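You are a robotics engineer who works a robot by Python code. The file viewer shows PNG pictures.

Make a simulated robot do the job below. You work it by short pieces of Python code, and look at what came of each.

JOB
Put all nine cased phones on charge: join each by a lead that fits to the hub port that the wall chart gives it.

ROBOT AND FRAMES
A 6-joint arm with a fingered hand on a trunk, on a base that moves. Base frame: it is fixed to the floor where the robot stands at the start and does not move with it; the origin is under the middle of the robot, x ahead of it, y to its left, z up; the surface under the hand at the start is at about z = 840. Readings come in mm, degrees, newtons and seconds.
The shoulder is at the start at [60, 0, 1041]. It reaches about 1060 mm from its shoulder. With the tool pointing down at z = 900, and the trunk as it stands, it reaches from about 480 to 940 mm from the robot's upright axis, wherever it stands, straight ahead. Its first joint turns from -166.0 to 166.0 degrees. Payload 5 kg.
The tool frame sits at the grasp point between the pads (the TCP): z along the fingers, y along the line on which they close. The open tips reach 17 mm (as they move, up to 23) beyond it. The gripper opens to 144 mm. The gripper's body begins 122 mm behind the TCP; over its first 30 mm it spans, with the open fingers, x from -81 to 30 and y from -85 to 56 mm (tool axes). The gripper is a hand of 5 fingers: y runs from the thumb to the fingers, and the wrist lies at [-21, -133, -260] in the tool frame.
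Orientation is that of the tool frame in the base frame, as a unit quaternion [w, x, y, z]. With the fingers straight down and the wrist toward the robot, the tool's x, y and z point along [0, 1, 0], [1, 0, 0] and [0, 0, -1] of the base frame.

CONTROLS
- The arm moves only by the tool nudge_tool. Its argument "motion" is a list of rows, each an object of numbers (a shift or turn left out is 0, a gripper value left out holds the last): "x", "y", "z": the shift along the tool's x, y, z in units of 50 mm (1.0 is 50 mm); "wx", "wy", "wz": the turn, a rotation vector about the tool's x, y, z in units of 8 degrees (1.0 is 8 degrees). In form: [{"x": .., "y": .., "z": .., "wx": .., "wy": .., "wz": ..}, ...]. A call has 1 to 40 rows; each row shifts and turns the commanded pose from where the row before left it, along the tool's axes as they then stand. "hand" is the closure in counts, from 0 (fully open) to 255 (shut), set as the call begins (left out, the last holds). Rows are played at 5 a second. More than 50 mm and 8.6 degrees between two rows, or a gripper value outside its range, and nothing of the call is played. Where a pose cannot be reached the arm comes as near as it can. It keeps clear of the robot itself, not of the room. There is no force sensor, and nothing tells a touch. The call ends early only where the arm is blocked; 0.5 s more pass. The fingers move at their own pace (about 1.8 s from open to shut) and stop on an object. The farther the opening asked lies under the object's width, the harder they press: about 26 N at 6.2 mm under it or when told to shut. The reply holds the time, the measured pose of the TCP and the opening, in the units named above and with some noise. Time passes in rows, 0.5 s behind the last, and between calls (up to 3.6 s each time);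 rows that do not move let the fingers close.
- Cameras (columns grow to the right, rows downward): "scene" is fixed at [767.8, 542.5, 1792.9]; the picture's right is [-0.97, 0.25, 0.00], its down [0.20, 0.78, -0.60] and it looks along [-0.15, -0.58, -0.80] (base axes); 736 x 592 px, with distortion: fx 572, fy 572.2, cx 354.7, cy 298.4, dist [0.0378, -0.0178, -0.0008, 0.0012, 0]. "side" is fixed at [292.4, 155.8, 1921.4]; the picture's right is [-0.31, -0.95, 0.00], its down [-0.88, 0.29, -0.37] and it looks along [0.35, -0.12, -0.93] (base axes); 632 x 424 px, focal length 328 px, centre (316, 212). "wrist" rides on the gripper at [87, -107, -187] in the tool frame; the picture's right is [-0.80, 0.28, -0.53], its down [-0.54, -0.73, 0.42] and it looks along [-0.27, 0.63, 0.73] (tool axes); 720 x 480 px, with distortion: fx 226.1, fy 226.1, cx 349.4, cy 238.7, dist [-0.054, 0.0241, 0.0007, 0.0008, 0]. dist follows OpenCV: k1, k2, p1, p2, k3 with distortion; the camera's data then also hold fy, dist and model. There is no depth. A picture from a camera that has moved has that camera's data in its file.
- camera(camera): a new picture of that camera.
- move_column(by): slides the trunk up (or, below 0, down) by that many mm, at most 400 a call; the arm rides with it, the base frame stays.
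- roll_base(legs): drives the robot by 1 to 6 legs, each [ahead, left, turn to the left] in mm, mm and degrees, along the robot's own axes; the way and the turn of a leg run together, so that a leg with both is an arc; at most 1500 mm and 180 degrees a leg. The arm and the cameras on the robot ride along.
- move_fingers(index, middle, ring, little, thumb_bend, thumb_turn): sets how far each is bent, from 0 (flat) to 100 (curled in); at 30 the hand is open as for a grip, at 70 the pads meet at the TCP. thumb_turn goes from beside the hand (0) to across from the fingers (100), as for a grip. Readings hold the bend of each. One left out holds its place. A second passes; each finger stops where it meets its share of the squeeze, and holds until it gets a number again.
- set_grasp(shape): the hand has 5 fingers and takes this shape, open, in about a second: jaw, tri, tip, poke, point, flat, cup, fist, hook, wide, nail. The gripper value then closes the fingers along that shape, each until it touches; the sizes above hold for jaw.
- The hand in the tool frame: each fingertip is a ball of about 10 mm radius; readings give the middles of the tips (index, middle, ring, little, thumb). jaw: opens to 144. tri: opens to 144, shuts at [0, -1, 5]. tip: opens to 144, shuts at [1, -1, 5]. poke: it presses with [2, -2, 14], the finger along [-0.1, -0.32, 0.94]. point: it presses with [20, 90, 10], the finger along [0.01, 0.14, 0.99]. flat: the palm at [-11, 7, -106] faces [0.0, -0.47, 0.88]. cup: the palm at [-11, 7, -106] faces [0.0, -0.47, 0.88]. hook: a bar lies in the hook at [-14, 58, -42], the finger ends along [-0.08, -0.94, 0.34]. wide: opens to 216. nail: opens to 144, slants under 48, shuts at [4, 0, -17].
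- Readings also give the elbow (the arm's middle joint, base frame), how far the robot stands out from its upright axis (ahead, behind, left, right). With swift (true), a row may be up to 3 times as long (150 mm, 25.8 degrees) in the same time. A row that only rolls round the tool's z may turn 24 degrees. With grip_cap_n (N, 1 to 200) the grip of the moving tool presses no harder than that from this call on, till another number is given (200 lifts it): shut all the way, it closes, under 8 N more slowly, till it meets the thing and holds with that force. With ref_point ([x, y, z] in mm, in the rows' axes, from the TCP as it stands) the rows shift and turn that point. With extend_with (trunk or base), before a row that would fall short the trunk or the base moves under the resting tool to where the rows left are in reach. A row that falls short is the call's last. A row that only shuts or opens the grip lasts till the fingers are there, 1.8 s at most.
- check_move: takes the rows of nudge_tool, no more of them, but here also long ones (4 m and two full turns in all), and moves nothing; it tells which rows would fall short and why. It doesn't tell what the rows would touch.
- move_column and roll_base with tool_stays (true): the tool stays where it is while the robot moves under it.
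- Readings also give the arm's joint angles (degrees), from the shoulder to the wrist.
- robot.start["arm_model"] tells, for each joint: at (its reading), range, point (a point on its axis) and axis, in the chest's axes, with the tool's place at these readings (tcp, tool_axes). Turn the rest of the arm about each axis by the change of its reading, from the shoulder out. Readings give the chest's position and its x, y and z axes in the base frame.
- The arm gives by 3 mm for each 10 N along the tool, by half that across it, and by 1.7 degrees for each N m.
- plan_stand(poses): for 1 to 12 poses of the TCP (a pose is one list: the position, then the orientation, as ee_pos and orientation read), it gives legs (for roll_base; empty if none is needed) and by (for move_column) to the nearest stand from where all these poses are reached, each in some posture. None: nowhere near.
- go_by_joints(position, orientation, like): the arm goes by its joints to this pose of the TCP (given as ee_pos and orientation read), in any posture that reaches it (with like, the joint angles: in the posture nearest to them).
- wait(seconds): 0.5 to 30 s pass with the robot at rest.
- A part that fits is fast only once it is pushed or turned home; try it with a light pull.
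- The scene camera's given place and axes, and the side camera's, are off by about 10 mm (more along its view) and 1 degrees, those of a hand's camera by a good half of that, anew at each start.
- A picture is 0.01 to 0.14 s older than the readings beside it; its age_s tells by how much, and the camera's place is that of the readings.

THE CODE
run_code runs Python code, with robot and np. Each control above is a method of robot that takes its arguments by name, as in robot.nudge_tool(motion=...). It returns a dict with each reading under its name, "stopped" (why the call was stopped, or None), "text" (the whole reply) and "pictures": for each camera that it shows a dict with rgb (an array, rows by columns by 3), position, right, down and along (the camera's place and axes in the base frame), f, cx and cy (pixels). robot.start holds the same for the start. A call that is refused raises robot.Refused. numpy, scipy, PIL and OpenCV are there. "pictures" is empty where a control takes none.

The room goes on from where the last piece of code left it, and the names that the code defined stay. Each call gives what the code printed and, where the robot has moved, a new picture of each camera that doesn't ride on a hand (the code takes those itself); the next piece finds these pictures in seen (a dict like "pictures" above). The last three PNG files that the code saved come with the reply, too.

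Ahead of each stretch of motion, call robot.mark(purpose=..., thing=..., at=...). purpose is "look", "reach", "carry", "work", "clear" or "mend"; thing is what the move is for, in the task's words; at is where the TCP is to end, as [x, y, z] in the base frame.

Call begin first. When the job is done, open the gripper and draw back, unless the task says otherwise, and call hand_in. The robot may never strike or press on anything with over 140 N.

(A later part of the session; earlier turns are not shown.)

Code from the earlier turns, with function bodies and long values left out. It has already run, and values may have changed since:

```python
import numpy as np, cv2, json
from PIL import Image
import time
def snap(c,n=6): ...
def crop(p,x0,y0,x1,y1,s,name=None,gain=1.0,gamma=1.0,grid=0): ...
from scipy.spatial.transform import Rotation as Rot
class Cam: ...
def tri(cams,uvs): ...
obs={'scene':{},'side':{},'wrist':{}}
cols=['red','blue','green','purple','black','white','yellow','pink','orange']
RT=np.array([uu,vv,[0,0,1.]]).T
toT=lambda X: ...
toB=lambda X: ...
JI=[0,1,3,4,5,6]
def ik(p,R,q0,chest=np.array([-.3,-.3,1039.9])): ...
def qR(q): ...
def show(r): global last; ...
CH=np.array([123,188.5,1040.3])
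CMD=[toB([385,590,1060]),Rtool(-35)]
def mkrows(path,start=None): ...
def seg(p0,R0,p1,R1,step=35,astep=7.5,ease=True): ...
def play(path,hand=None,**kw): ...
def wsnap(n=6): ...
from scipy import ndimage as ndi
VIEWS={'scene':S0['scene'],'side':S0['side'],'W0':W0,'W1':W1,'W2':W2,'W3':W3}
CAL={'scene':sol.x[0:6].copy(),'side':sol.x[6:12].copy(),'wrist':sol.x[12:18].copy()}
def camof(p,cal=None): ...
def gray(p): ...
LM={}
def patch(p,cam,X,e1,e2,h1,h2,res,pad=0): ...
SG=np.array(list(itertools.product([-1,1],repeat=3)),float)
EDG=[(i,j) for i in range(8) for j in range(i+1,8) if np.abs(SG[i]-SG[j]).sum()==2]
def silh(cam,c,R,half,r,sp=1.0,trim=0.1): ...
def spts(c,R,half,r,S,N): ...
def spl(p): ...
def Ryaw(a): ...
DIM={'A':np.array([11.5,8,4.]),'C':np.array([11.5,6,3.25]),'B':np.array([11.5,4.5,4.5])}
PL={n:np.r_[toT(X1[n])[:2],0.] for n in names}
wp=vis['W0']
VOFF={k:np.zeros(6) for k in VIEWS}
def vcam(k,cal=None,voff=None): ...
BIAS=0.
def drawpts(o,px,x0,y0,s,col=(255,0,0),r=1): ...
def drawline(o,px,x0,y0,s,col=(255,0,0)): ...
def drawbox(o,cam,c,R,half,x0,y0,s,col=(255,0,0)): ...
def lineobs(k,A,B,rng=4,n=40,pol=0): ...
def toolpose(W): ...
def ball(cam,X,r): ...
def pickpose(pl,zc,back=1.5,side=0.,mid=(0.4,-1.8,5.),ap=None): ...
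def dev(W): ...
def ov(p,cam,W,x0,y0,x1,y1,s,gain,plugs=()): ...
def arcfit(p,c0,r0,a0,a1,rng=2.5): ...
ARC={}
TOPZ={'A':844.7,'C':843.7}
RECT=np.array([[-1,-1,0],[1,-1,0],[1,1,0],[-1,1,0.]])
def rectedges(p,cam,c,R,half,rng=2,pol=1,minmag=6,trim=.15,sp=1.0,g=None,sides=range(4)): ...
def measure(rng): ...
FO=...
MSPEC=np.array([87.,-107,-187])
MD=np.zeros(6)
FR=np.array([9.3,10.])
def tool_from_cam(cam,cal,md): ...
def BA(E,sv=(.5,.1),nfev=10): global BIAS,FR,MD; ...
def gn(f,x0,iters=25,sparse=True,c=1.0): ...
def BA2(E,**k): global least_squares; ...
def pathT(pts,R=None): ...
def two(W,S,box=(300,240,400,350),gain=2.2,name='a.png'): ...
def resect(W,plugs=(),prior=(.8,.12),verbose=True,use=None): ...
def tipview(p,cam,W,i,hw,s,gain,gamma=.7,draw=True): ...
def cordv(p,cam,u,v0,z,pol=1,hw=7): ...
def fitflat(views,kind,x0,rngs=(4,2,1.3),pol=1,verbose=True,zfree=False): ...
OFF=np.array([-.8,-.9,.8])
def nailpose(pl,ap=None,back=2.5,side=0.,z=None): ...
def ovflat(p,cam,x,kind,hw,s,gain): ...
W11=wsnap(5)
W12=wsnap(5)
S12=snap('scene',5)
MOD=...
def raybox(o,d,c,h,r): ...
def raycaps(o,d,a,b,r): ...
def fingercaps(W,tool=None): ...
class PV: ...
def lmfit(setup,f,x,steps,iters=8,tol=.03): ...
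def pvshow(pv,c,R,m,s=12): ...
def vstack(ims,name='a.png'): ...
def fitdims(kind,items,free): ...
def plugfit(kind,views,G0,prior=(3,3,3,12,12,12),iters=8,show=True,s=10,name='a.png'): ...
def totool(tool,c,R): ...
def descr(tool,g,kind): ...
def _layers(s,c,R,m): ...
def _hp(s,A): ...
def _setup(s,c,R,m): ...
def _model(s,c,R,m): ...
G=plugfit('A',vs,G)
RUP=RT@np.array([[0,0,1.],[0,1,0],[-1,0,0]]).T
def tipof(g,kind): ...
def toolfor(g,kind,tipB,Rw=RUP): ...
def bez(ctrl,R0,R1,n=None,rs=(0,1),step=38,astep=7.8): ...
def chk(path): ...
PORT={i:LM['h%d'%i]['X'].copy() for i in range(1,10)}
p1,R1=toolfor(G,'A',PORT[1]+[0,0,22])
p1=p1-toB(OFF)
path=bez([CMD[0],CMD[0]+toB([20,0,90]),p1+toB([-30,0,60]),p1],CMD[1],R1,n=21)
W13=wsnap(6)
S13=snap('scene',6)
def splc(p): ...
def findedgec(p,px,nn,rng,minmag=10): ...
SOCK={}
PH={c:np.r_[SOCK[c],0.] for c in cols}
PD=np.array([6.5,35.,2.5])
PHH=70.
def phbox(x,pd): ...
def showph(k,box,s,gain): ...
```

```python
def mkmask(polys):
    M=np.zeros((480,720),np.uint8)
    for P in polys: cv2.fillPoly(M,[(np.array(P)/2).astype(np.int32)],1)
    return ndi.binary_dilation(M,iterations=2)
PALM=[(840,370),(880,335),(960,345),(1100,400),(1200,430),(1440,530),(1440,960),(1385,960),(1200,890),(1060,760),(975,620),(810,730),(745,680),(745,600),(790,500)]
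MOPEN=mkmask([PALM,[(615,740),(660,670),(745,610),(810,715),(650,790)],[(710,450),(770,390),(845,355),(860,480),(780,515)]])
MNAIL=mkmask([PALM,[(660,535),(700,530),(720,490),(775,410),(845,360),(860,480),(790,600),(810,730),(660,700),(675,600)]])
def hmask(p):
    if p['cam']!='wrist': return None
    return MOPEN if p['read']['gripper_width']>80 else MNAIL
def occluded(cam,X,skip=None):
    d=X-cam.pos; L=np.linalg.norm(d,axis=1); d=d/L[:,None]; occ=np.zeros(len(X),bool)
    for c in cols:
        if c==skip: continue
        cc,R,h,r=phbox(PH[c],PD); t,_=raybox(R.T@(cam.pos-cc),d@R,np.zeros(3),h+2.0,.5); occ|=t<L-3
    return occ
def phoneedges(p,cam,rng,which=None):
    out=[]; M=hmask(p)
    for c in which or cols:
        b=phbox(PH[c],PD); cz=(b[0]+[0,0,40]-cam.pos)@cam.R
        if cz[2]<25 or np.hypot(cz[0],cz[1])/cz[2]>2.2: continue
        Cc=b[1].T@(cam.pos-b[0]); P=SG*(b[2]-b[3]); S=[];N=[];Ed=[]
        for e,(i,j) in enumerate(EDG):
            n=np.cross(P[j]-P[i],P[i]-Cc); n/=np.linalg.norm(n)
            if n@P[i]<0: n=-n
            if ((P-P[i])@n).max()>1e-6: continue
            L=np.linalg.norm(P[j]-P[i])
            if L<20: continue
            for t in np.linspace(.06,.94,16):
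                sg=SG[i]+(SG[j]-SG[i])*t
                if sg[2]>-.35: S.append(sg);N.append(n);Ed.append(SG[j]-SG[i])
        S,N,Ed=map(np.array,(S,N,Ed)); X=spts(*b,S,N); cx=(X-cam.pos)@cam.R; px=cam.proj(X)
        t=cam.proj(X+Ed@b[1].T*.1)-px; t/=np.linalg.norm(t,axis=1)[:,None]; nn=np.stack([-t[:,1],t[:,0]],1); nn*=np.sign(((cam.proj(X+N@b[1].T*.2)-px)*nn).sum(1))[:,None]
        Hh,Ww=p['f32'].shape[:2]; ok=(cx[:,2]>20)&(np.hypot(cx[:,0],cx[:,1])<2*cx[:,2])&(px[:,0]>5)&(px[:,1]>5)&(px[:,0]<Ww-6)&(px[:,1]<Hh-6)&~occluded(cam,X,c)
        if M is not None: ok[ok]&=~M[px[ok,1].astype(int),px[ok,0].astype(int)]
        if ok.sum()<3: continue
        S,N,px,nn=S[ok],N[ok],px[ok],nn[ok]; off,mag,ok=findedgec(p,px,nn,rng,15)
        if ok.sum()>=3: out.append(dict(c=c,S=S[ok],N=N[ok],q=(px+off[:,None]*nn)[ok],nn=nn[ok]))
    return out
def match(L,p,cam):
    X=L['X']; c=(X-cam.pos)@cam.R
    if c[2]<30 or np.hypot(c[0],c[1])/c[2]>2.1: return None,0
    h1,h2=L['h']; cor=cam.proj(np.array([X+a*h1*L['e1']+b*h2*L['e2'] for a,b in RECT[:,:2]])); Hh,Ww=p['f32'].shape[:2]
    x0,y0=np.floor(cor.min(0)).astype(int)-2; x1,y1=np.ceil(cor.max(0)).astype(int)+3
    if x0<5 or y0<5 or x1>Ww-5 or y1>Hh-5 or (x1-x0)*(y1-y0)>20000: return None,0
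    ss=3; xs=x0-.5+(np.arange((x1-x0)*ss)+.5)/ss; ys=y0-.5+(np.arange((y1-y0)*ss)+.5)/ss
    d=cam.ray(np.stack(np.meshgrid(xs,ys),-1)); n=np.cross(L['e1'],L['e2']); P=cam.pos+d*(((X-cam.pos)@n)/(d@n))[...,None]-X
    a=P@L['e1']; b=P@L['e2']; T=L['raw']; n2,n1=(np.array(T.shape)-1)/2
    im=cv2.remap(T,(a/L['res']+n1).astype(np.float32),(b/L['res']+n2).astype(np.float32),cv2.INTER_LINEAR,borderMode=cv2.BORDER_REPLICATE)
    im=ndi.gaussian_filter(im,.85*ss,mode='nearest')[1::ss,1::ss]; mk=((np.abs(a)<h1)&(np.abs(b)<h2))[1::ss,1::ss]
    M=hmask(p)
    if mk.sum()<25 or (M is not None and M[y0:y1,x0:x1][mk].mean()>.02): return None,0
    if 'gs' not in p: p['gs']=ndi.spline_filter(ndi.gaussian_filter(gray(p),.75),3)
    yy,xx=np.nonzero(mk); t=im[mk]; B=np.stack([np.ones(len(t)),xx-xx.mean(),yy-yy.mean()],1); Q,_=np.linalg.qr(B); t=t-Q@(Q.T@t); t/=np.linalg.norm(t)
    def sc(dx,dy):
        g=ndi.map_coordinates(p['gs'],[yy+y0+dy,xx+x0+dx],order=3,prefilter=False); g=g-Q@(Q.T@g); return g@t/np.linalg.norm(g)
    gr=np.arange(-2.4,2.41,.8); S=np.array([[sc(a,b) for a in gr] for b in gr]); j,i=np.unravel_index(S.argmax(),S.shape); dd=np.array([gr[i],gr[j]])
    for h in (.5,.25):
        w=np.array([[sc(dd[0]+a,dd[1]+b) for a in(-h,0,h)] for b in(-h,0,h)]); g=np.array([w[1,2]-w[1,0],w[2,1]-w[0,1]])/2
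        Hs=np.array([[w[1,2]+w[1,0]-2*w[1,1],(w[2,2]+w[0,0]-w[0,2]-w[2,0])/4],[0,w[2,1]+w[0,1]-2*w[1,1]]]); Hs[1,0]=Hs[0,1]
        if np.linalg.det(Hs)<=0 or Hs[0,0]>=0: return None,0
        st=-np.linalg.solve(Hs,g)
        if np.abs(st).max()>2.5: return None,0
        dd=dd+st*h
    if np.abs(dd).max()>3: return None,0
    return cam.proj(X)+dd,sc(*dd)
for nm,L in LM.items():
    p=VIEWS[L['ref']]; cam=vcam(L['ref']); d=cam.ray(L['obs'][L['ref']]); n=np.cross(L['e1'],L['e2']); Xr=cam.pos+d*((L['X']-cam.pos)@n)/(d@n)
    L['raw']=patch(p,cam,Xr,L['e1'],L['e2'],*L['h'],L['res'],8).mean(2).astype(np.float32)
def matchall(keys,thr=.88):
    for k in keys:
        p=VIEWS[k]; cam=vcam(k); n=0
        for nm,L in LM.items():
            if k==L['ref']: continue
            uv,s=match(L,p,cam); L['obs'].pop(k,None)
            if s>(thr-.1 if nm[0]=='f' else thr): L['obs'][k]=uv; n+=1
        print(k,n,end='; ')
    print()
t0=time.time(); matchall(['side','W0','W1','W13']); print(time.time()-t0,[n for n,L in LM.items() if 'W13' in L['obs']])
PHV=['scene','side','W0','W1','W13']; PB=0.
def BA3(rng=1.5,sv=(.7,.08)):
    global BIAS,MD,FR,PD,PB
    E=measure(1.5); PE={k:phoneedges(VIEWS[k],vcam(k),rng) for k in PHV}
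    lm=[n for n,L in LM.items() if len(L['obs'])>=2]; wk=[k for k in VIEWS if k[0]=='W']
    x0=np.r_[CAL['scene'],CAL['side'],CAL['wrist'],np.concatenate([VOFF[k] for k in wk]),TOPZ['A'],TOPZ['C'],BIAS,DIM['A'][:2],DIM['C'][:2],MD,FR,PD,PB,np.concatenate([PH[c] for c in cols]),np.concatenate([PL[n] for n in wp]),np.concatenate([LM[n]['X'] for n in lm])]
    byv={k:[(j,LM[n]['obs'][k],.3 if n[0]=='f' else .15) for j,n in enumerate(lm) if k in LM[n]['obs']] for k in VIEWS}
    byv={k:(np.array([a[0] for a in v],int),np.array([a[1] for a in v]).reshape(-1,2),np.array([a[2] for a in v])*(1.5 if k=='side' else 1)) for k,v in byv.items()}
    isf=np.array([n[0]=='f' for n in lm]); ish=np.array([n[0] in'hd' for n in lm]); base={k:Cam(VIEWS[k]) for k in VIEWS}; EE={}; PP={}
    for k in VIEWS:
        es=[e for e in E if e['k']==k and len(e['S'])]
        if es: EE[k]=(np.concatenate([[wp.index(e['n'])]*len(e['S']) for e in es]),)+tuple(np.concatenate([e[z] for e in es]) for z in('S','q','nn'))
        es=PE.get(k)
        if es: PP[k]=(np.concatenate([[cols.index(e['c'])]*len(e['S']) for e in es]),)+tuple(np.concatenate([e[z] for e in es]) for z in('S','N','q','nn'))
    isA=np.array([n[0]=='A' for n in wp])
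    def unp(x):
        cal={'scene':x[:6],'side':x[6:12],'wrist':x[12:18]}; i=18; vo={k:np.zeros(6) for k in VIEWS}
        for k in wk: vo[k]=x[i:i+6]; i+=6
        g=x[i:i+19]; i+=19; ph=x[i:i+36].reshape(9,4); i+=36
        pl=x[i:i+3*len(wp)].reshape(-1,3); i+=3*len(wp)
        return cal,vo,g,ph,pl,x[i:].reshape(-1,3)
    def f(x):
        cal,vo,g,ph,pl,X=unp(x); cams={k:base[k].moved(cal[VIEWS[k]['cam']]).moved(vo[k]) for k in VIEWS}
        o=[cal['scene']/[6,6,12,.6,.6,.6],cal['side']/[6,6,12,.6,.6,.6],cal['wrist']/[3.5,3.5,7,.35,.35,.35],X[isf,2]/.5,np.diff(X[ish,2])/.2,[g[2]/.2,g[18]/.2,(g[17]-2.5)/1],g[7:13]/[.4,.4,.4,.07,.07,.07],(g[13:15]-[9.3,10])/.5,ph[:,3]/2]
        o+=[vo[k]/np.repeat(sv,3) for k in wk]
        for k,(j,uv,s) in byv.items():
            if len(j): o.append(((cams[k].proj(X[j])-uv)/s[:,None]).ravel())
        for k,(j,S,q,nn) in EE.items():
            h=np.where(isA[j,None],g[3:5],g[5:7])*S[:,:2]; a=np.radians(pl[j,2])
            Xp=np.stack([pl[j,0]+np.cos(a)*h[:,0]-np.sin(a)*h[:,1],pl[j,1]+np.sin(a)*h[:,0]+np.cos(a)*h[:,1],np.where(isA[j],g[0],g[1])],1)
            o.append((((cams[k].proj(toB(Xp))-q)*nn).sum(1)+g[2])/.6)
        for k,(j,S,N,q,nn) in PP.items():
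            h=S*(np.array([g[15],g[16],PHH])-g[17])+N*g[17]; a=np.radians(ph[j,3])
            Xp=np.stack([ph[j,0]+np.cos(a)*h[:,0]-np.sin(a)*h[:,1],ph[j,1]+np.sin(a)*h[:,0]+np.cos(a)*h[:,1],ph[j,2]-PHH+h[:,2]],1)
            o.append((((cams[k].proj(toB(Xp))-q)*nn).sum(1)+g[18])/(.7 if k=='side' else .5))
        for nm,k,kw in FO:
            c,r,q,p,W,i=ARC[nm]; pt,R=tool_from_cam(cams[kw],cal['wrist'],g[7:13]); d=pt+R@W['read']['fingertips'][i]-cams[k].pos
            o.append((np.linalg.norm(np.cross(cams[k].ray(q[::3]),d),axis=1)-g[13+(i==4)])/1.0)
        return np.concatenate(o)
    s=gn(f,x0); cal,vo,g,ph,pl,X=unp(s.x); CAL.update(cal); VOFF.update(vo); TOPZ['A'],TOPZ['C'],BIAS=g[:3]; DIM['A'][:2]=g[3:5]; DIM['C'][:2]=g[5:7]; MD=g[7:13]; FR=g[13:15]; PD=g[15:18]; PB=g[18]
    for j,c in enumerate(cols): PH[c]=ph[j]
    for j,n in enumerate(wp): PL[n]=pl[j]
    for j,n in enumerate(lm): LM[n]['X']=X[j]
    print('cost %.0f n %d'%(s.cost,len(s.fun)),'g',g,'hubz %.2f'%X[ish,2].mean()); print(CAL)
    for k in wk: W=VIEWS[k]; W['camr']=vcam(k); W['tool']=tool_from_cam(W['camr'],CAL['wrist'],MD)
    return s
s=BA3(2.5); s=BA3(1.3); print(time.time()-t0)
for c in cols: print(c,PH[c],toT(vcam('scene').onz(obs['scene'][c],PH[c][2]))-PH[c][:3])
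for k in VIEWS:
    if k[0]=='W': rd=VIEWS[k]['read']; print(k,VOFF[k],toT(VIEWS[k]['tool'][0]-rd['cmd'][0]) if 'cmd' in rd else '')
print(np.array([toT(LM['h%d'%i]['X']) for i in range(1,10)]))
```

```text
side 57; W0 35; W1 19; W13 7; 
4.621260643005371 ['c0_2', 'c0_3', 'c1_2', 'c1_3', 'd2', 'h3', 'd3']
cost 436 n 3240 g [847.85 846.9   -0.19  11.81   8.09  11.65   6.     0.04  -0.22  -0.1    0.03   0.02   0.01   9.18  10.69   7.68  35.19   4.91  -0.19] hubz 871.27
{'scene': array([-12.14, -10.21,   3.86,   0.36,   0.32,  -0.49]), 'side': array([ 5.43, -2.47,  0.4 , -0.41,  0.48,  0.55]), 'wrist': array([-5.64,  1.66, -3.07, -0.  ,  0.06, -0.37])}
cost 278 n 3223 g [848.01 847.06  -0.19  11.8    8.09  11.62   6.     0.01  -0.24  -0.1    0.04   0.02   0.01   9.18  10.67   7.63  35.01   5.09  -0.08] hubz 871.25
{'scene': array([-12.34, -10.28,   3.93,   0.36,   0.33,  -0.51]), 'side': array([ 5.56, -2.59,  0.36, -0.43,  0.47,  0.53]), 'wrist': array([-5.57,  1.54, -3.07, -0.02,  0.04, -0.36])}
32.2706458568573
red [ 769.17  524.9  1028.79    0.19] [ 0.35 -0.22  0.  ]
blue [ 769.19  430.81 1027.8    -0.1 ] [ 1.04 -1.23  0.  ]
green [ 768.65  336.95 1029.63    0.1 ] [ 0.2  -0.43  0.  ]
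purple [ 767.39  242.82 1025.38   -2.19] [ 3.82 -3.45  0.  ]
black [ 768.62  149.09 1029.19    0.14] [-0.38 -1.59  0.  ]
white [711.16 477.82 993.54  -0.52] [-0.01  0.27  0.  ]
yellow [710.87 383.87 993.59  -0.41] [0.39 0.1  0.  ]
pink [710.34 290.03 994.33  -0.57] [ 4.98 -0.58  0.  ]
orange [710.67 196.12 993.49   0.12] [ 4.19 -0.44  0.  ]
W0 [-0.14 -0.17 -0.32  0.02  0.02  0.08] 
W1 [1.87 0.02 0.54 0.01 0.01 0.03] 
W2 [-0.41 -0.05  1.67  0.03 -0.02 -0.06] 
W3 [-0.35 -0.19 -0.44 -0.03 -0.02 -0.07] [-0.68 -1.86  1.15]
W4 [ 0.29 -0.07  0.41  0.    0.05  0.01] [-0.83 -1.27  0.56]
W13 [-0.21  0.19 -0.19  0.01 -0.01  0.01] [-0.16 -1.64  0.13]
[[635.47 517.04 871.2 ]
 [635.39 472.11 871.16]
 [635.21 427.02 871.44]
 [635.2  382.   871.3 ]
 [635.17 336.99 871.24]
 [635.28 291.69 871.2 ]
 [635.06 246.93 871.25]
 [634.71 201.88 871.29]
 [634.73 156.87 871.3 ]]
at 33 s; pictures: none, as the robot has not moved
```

```python
PORT={i:toB([635.45-.09*(i-1),517.05-45.02*(i-1),871.25]) for i in range(1,10)}
for W in (W12,W11): resect(W,['A2','C2','A3'])
vs=[(W12,W12['camr'],W12['tool'],W12),(S12,camof(S12),W12['tool'],W12)]
G=plugfit('A',vs,G,show=False)
G13=plugfit('A',[(W13,W13['camr'],W13['tool'],W13)],G,prior=(1,1,1,6,6,6),s=12); descr(W13['tool'],G,'A'); descr(W13['tool'],G13,'A'); print(toT(PORT[1]))
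a=crop(W12,325,262,385,302,12,gain=2.2); b=crop(W13,325,262,385,302,12,gain=3.5)
vstack([np.array(Image.open('a.png')),np.hstack([a,b])],'b.png'); Image.open('b.png').save('b.png')
```

```text
resect n 13 3 cost 36/244 d [-0.    0.79 -2.35  0.01 -0.02  0.03] tool [375.   617.59 862.29] -ee [-0.69 -1.78  0.99] rot-ee [-0.03 -0.07  0.04]
resect n 11 3 cost 40/263 d [-1.55 -0.51  0.47  0.11  0.09  0.05] tool [375.39 618.1  839.01] -ee [-1.09  0.13  0.01] rot-ee [ 0.03 -0.1  -0.01]
plugfit d [-0.07 -0.02  0.24  0.43  0.4  -0.02] sd [0.1  0.12 0.25 2.58 0.44 0.37] cost 2.45 c [ 1.92 -1.95 -4.93] tip [20.4  -3.46  4.72]
plugfit d [-0.83  1.36 -2.36  0.66 -3.78 -5.55] sd [0.07 0.24 0.55 3.49 0.5  0.56] cost 3.21 c [ 1.74 -0.4  -2.54] tip [19.7   0.25  8.12]
   centre [635.92 516.51 913.09] tip [635.77 516.4  892.19] axis [  0.7   0.5 100. ] wide [ -0.7 100.   -0.5]
   centre [638.27 517.89 912.24] tip [639.47 519.81 891.47] axis [-5.8 -9.2 99.4] wide [-2.1 99.6  9.1]
[635.45 517.05 871.25]
at 33 s; pictures: none, as the robot has not moved
```

View /workdir/runs/start0/b.png

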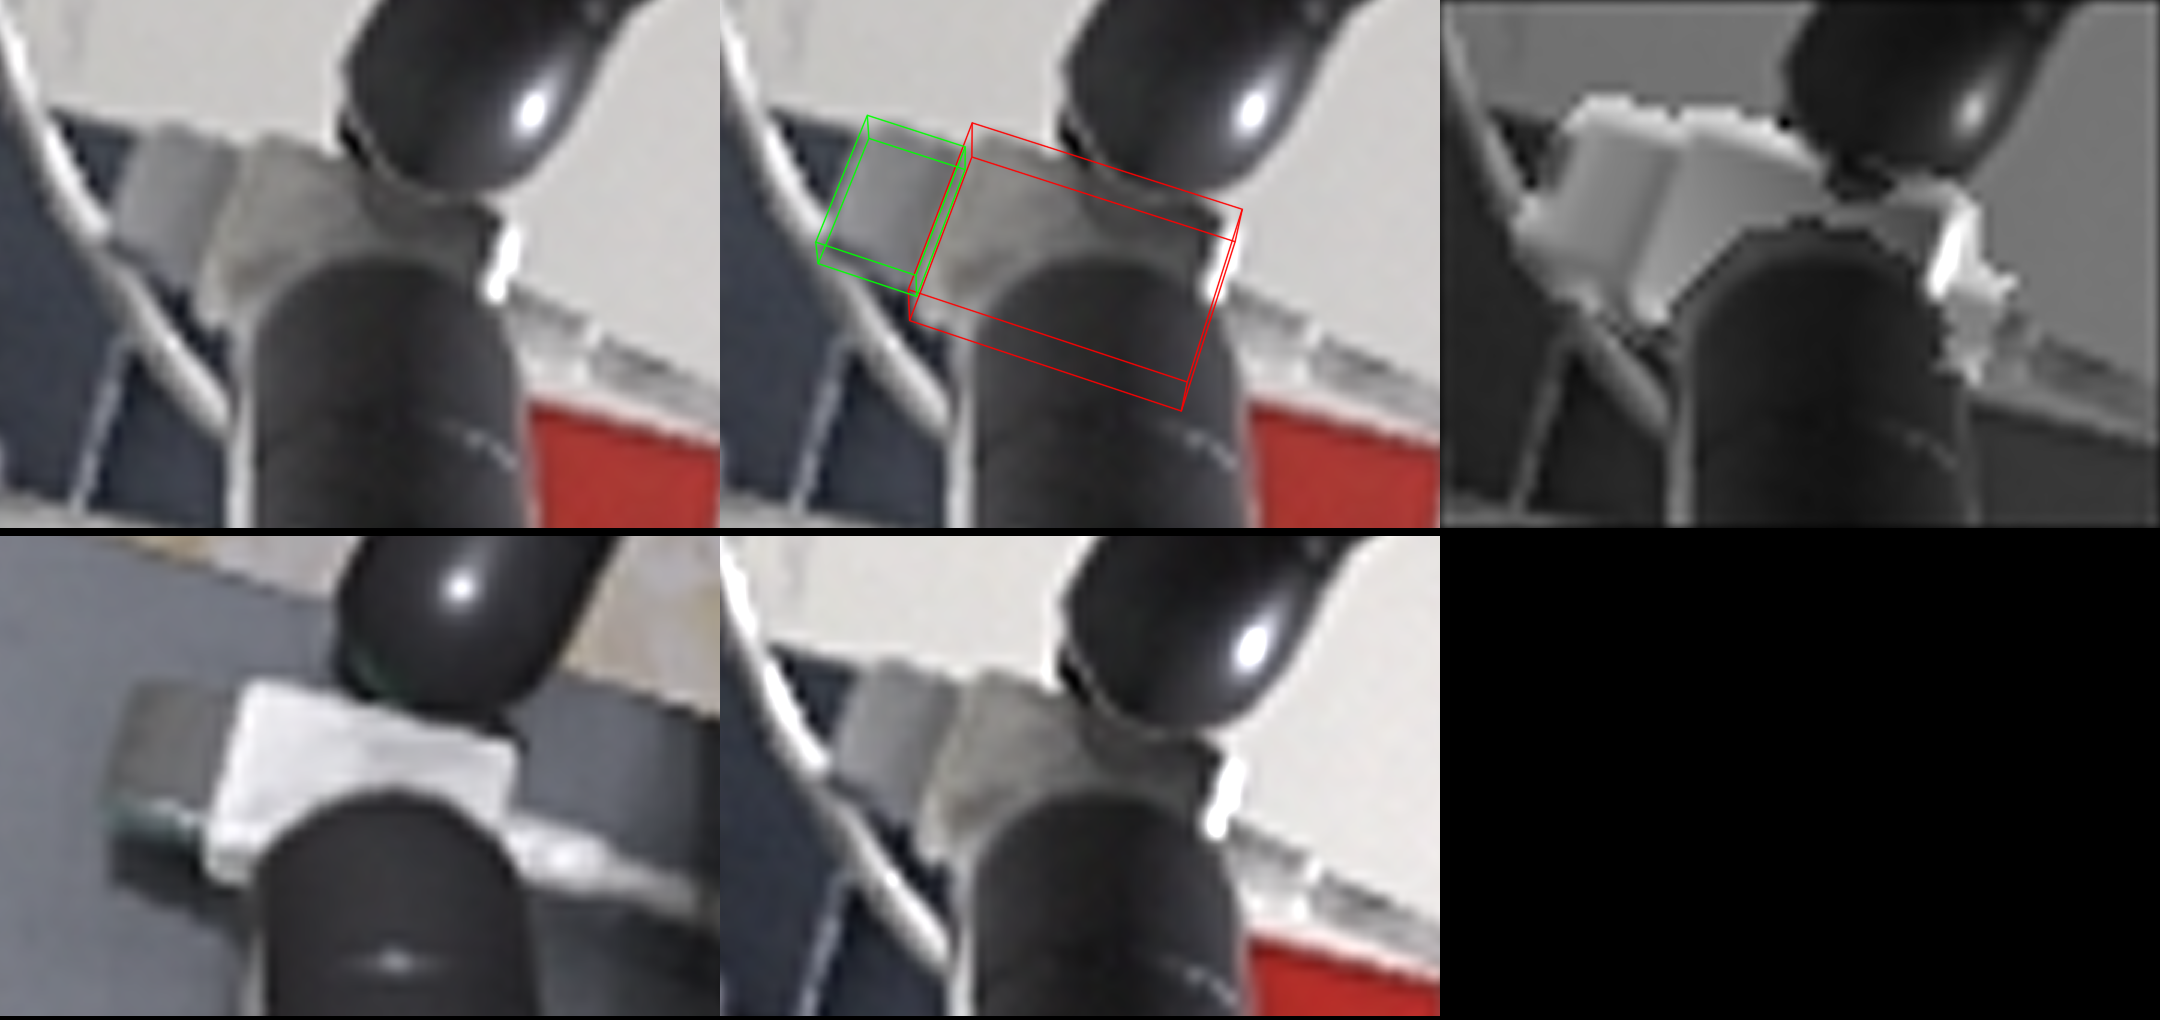

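```python
S13=snap('scene',16); D13=snap('side',12)
def ovplug(p,cam,tool,gs,kind,hw,s,gain=1,gamma=.8,port=None):
    m=MOD[kind]; u=cam.proj(tool[0]+tool[1]@gs[0][0]); x0,y0=int(u[0])-hw,int(u[1])-hw; o=crop(p,x0,y0,x0+2*hw,y0+2*hw,s,gain=gain,gamma=gamma); o0=o.copy()
    for g,col in zip(gs,[(255,0,0),(0,255,0),(0,128,255)]):
        c=tool[0]+tool[1]@g[0]; R=tool[1]@g[1]; drawbox(o,cam,c,R,m[:3],x0,y0,s,col); drawbox(o,cam,c-R[:,0]*(m[0]+m[4]/2),R,np.array([m[4]/2,m[5],m[6]]),x0,y0,s,col)
        drawline(o,cam.proj(np.array([c+R[:,0]*12,c+R[:,0]*40])),x0,y0,s,col)
    if port is not None: drawbox(o,cam,port,RT,np.array([m[6],m[5],0]),x0,y0,s,(255,255,0))
    return np.hstack([o0,o])
vstack([ovplug(S13,camof(S13),W13['tool'],[G,G13],'A',20,15,1.2),ovplug(D13,camof(D13),W13['tool'],[G,G13],'A',20,15,1.2)])
Image.open('a.png').save('a.png')
```

```text
at 33 s; pictures: a.png
```

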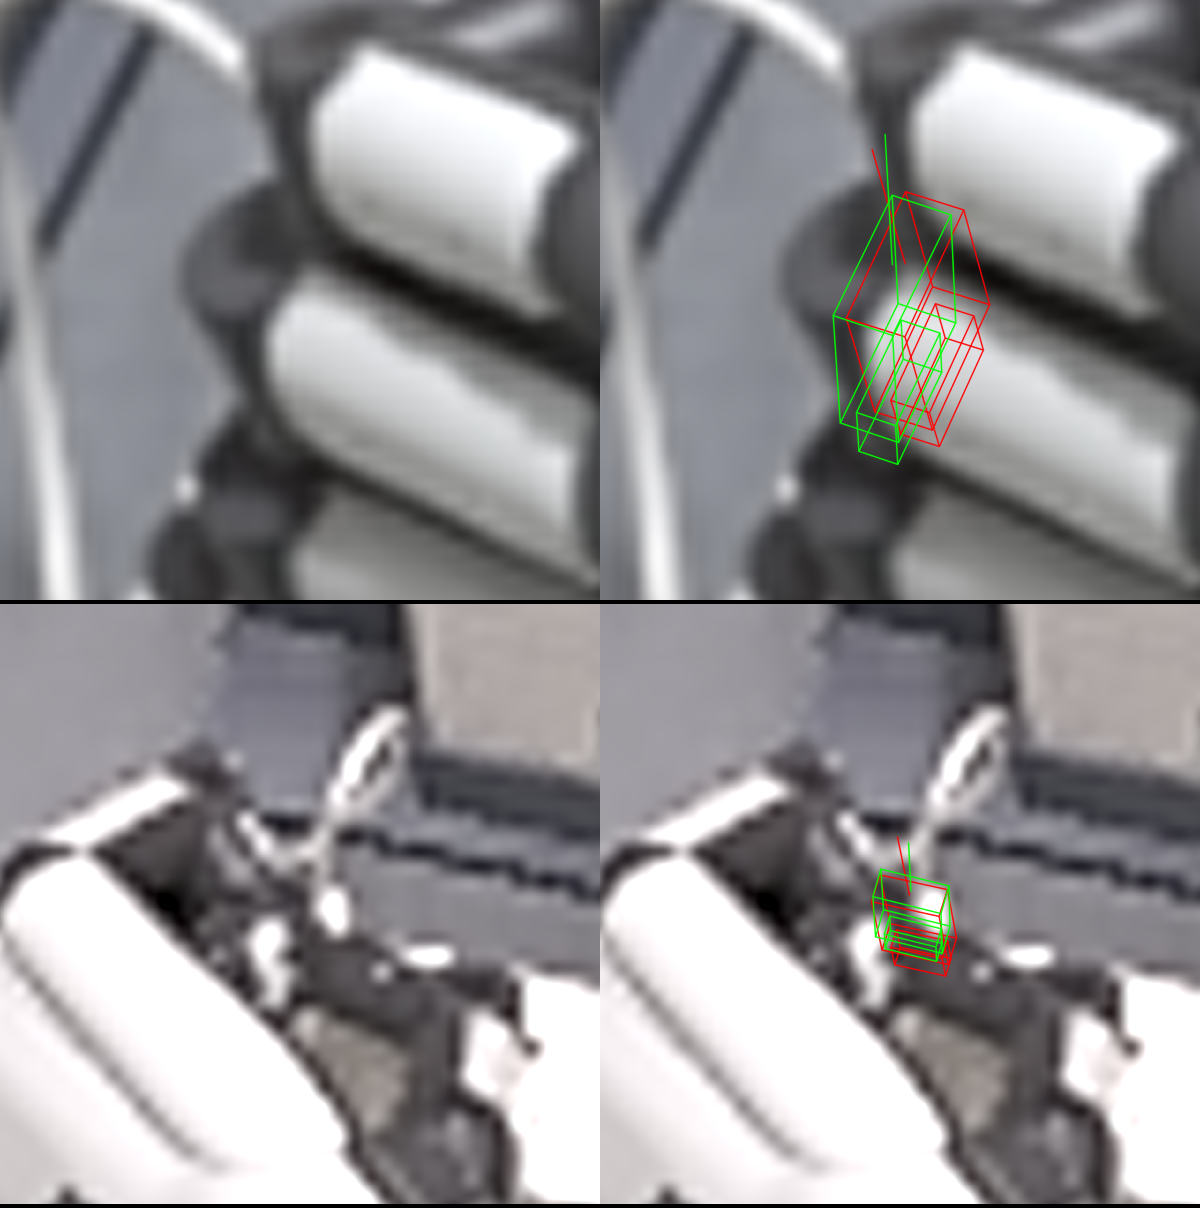

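View /workdir/runs/start0/a.png

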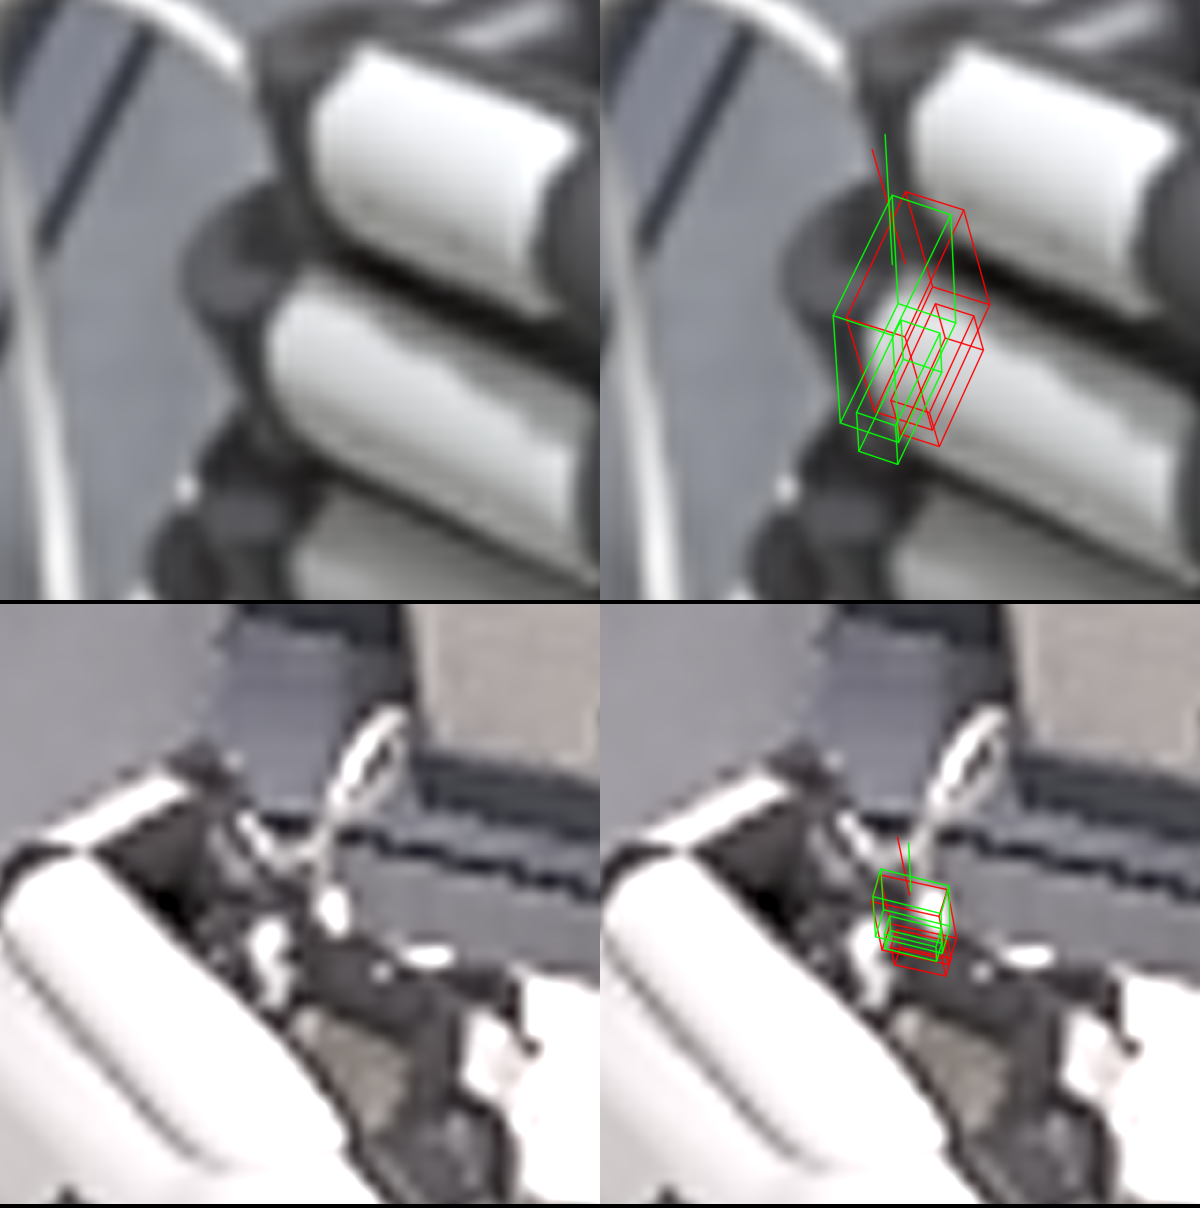

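```python
def resect(W,plugs=(),prior=(.8,.1),verbose=True,phones=True):
    base=camof(W); d=np.zeros(6)
    if 'cmd' in W['read'] and 'nocmd' not in W:
        pass
    for it in range(2):
        cam=base.moved(d); O=[]
        for nm,L in LM.items():
            if len(L['obs'])<2: continue
            uv,s=match(L,W,cam)
            if s>(.8 if nm[0]=='f' else .88): O.append((L['X'],uv,.3 if nm[0]=='f' else .17,nm))
        Es=[]
        for n in plugs:
            c=toB([PL[n][0],PL[n][1],TOPZ[n[0]]]); R=Ryaw(PL[n][2]); e=rectedges(W,cam,c,R,DIM[n[0]],2.5 if it==0 else 1.5)
            if len(e['S']): Es.append((c+(e['S']*DIM[n[0]])@R.T,e['q'],e['nn'],BIAS,.6))
        if phones:
            for e in phoneedges(W,cam,2.5 if it==0 else 1.3): Es.append((spts(*phbox(PH[e['c']],PD),e['S'],e['N']),e['q'],e['nn'],PB,.5))
        def f(d):
            cam=base.moved(d); o=[d/np.repeat(prior,3)]
            if O: o.append(((cam.proj(np.array([a[0] for a in O]))-np.array([a[1] for a in O]))/np.array([a[2] for a in O])[:,None]).ravel())
            for X,q,nn,b,sg in Es: o.append((((cam.proj(X)-q)*nn).sum(1)+b)/sg)
            return np.concatenate(o)
        s=gn(f,d,sparse=False); d=s.x
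    W['camr']=base.moved(d); W['d']=d; W['tool']=tool_from_cam(W['camr'],CAL['wrist'],MD); W['O']=O
    pt,R=W['tool']; rd=W['read']; cm=rd.get('cmd',(np.array(rd['ee_pos']),qR(rd['orientation'])))
    if verbose: print('resect n',len(O),len(Es),'cost %.0f/%d'%(s.cost,len(s.fun)),'d',d,'tool',toT(pt),'-cmd',toT(pt-cm[0]),'rot',toT(np.degrees(Rot.from_matrix(R@cm[1].T).as_rotvec())))
    return W['camr']
BALLN={'A':11.3,'C':11.3,'B':11.3}
def plugfit(kind,views,G0,prior=(3,3,3,12,12,12),iters=8,show=True,s=10,name='a.png',contact=None,extra=None):
    m=MOD[kind]; c0,R0=G0
    def G(x): return c0+R0@x[:3],R0@Rot.from_rotvec(np.radians(x[3:])).as_matrix()
    def wp_(tool,g): return tool[0]+tool[1]@g[0],tool[1]@g[1]
    pv=[(PV(v[0],v[1],*wp_(v[2],G0),m,caps=fingercaps(v[3],v[2]) if v[3] is not None else (),zclip=v[4] if len(v)>4 else None),v[2]) for v in views]
    def su(x):
        for v,t in pv: v.setup(*wp_(t,G(x)),m)
    ft=np.array(views[0][3]['read']['fingertips']) if views[0][3] is not None else None
    def con(x):
        if contact is None: return []
        c,R=G(x); b=R.T@((ft[0]+ft[4])/2-c); return [(b[2]-BALLN[kind])/contact*5,(b[1]+.8)/(contact*1.4)*5]
    def f(x):
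        return np.concatenate([v.res(*wp_(t,G(x)),m) for v,t in pv])
    x=np.zeros(6); steps=np.array([.2,.2,.2,1,1,1]); pr=lambda x:np.r_[x/np.array(prior)*5,con(x)]
    for it in range(iters):
        su(x); r=f(x); E=np.diag(steps); J=np.stack([(f(x+e)-f(x-e))/2 for e in E],1); rp=pr(x); Jp=np.stack([(pr(x+e)-pr(x-e))/2 for e in E],1); d=np.zeros(6)
        for k in range(5):
            w=1/(1+((r+J@d)/1.5)**2)**.75; A=J.T@(J*w[:,None])+Jp.T@Jp; d=-np.linalg.solve(A,J.T@(w*r)+Jp.T@rp)
        d=d*1.2/max(1,np.abs(d).max()/6); x=x+d*steps
        if np.abs(d).max()<.12: break
    g=G(x); su(x)
    print('plugfit d',x,'cost %.2f'%np.mean(np.minimum(r*r,9)),'c',g[0],'tip',tipof(g,kind),'' if ft is None else 'balls %s %s'%(g[1].T@(ft[0]-g[0]),g[1].T@(ft[4]-g[0])))
    if show: vstack([pvshow(v,*wp_(t,g),m,s) for v,t in pv],name)
    return g
G13b=plugfit('A',[(W13,W13['camr'],W13['tool'],W13)],G,prior=(1.5,1.5,1.5,3,3,6),contact=.5,s=12,name='b.png'); descr(W13['tool'],G13b,'A')
def aim(W,g,kind,tipB,Rw=RUP):
    """command that brings the held plug's tip to tipB, using the hand pose seen in W"""
    p,R=toolfor(g,kind,tipB,Rw); c=W['read']['cmd']; pt,Rt=W['tool']
    return p-(pt-c[0]),R@Rt.T@c[1]
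p2,R2=aim(W13,G13b,'A',PORT[1]+[0,0,3]); path=seg(CMD[0],CMD[1],p2,R2,step=8,astep=3); chk(path)
r=play(path)
W14=wsnap(6); resect(W14)
G14=plugfit('A',[(W14,W14['camr'],W14['tool'],W14)],G13b,prior=(1,1,1,3,3,4),contact=.5,s=12); descr(W14['tool'],G14,'A'); descr(W14['tool'],G13b,'A'); print(toT(PORT[1]))
Image.fromarray(ovplug(W14,W14['camr'],W14['tool'],[G14],'A',32,12,3,port=PORT[1])).save('c.png')
```

```text
plugfit d [-0.94  0.28  0.33 -1.89 -1.96 -4.22] cost 3.57 c [ 2.93 -1.78 -4.8 ] tip [21.19 -1.69  5.37] balls [ 3.11 13.89  9.9 ] [  4.23 -14.61  13.49]
   centre [635.58 516.78 912.15] tip [636.16 518.2  891.31] axis [-2.8 -6.8 99.7] wide [ 2.6 99.7  6.9]
   rows 3 max joint step 2 smin 0.25 [ 11.  16. 131. -12. -45. -47.] [ 11.  17. 132. -10. -43. -46.] cam z min 910
t 33.8 T [640.84 518.35 894.1 ] alpha 60.7 y [ 0.07  1.   -0.  ] w 5.6 stop None q [11.2, 16.9, 0.0, 131.0, -12.6, -42.5, -46.9] chest [123.3, 188.2, 1039.9]
   n 3 cmd [641.35 520.04 895.23] meas-cmd [-0.51 -1.68 -1.13] rot [-0.13  0.11  0.19] tips [5.5, 11.3, -15.9] [5.3, -17.4, -17.6]
resect n 5 4 cost 12/80 d [ 0.57 -0.86 -0.74 -0.04  0.1   0.08] tool [640.55 518.9  895.37] -cmd [-0.8  -1.14  0.14] rot [-0.11  0.18  0.19]
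plugfit d [-0.07  0.07  0.12 -1.24 -1.54 -1.33] cost 3.96 c [ 3.06 -1.72 -4.88] tip [21.04 -1.11  5.75] balls [ 3.12 13.69  9.99] [  4.99 -14.85  12.92]
   centre [634.69 517.6  895.1 ] tip [635.18 518.17 874.21] axis [-2.3 -2.7 99.9] wide [ 1.7 99.9  2.7]
   centre [634.81 517.54 895.17] tip [634.74 517.61 874.27] axis [  0.4  -0.4 100. ] wide [ -0.4 100.    0.4]
[635.45 517.05 871.25]
at 34 s; pictures: scene, side, c.png
```

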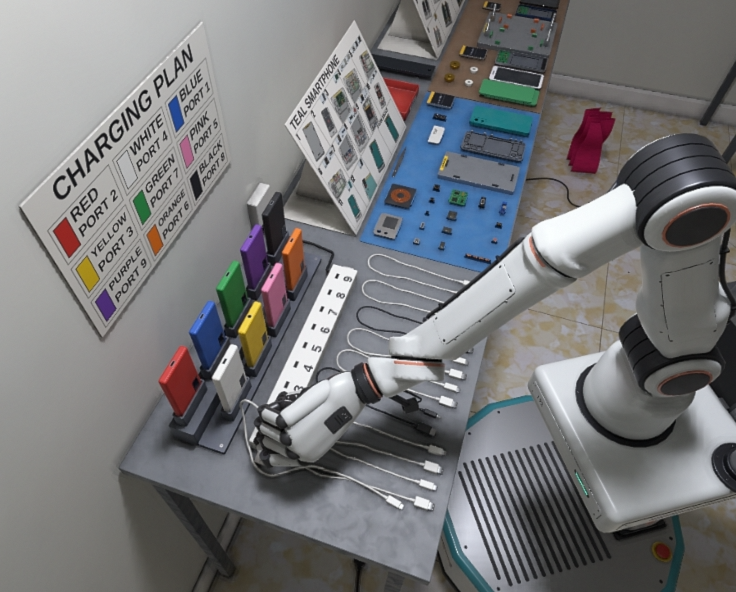

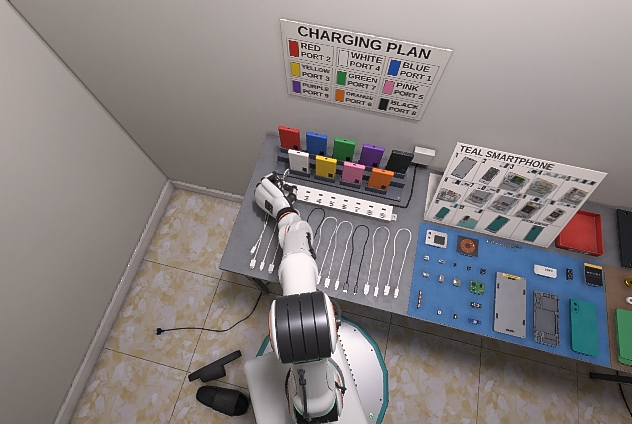

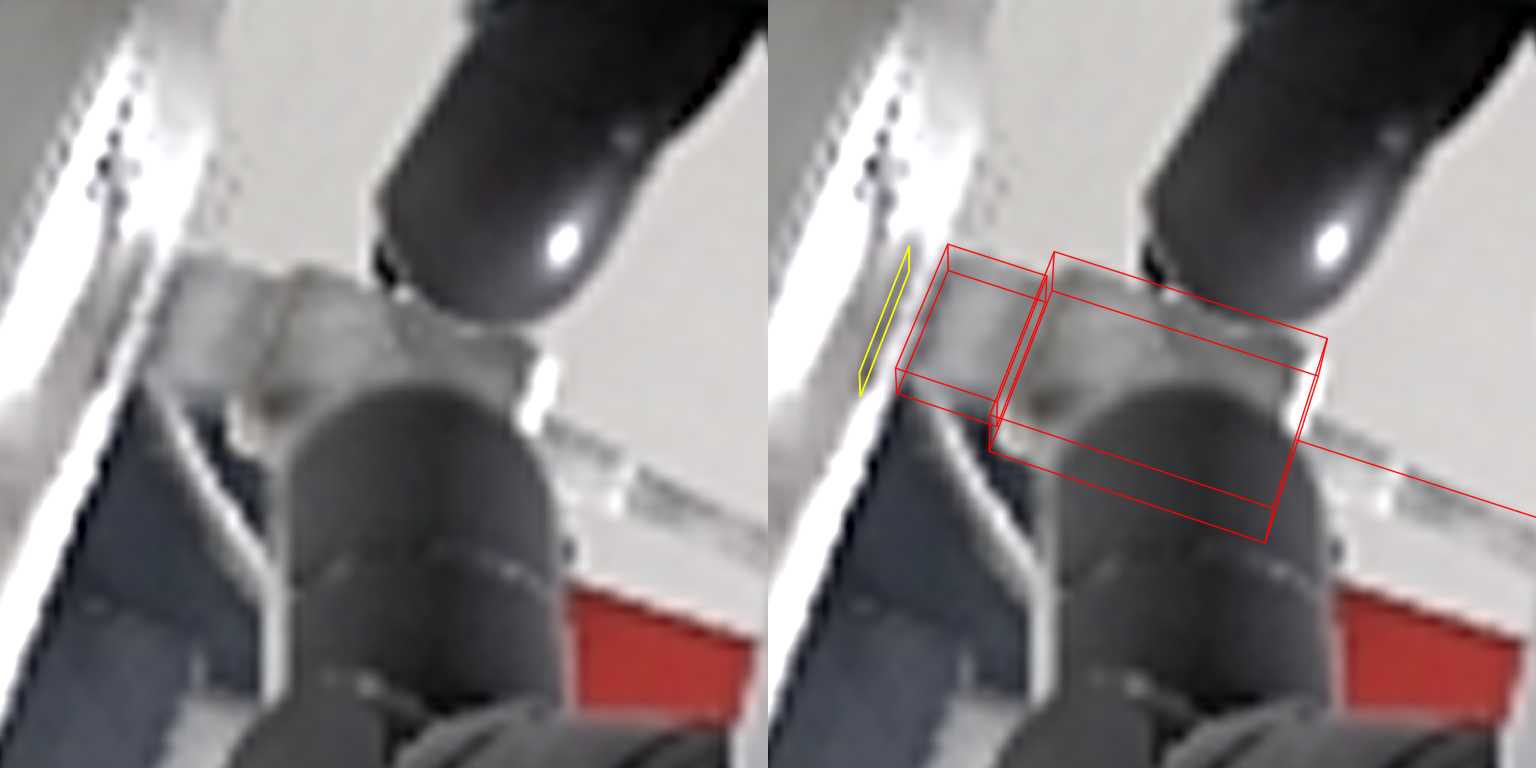

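View /workdir/runs/start0/a.png

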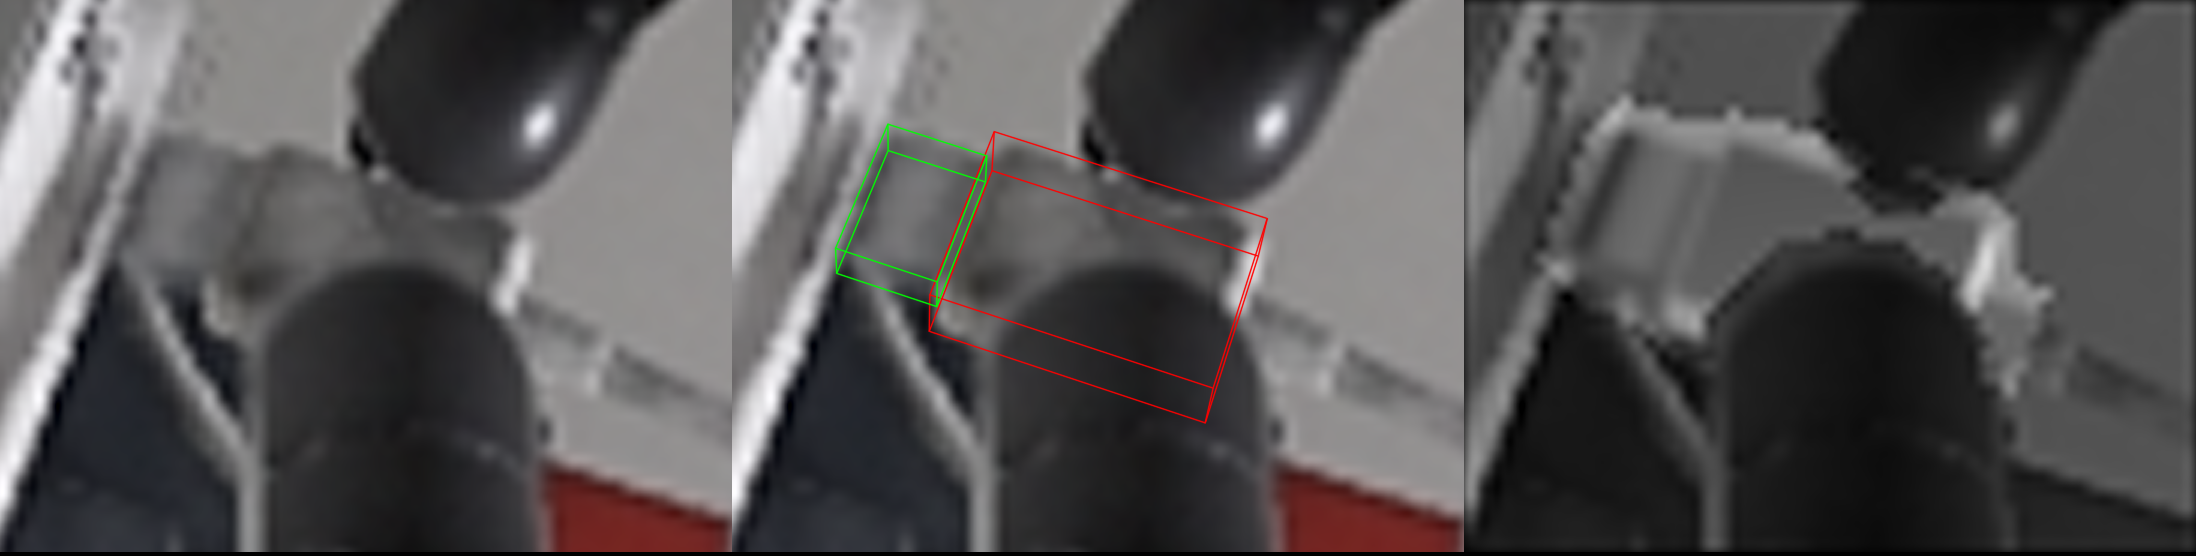

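```python
c=toT(CMD[0]); d=np.array([.4,-.7,0])
robot.mark(purpose='work',thing='hub plug of the first lead into port 1',at=toB(c+d+[0,0,-12]).tolist())
r=play(pathT([c+d+[0,0,-1],c+d+[0,0,-3],c+d+[0,0,-4.8],c+d+[0,0,-6.5]]))
W15=wsnap(6); resect(W15)
Image.fromarray(ovplug(W15,W15['camr'],W15['tool'],[G14],'A',32,12,3,port=PORT[1])).save('c.png'); descr(W15['tool'],G14,'A')
```

```text
t 35.0 T [642.37 519.11 889.6 ] alpha 60.6 y [0.07 1.   0.  ] w 6.0 stop None q [11.2, 17.8, 0.0, 130.8, -12.1, -43.4, -47.1] chest [123.1, 188.3, 1039.9]
   n 4 cmd [641.75 519.34 888.73] meas-cmd [ 0.62 -0.23  0.87] rot [-0.03  0.13  0.24] tips [5.5, 11.3, -15.9] [3.3, -18.0, -17.2]
resect n 5 4 cost 14/81 d [ 1.05 -0.23 -0.8   0.06 -0.07  0.09] tool [641.01 518.82 890.19] -cmd [-0.74 -0.52  1.46] rot [0.02 0.21 0.17]
   centre [635.14 517.53 889.92] tip [635.62 518.13 869.03] axis [-2.3 -2.9 99.9] wide [ 1.8 99.9  2.9]
at 35 s; pictures: scene, side, c.png
```

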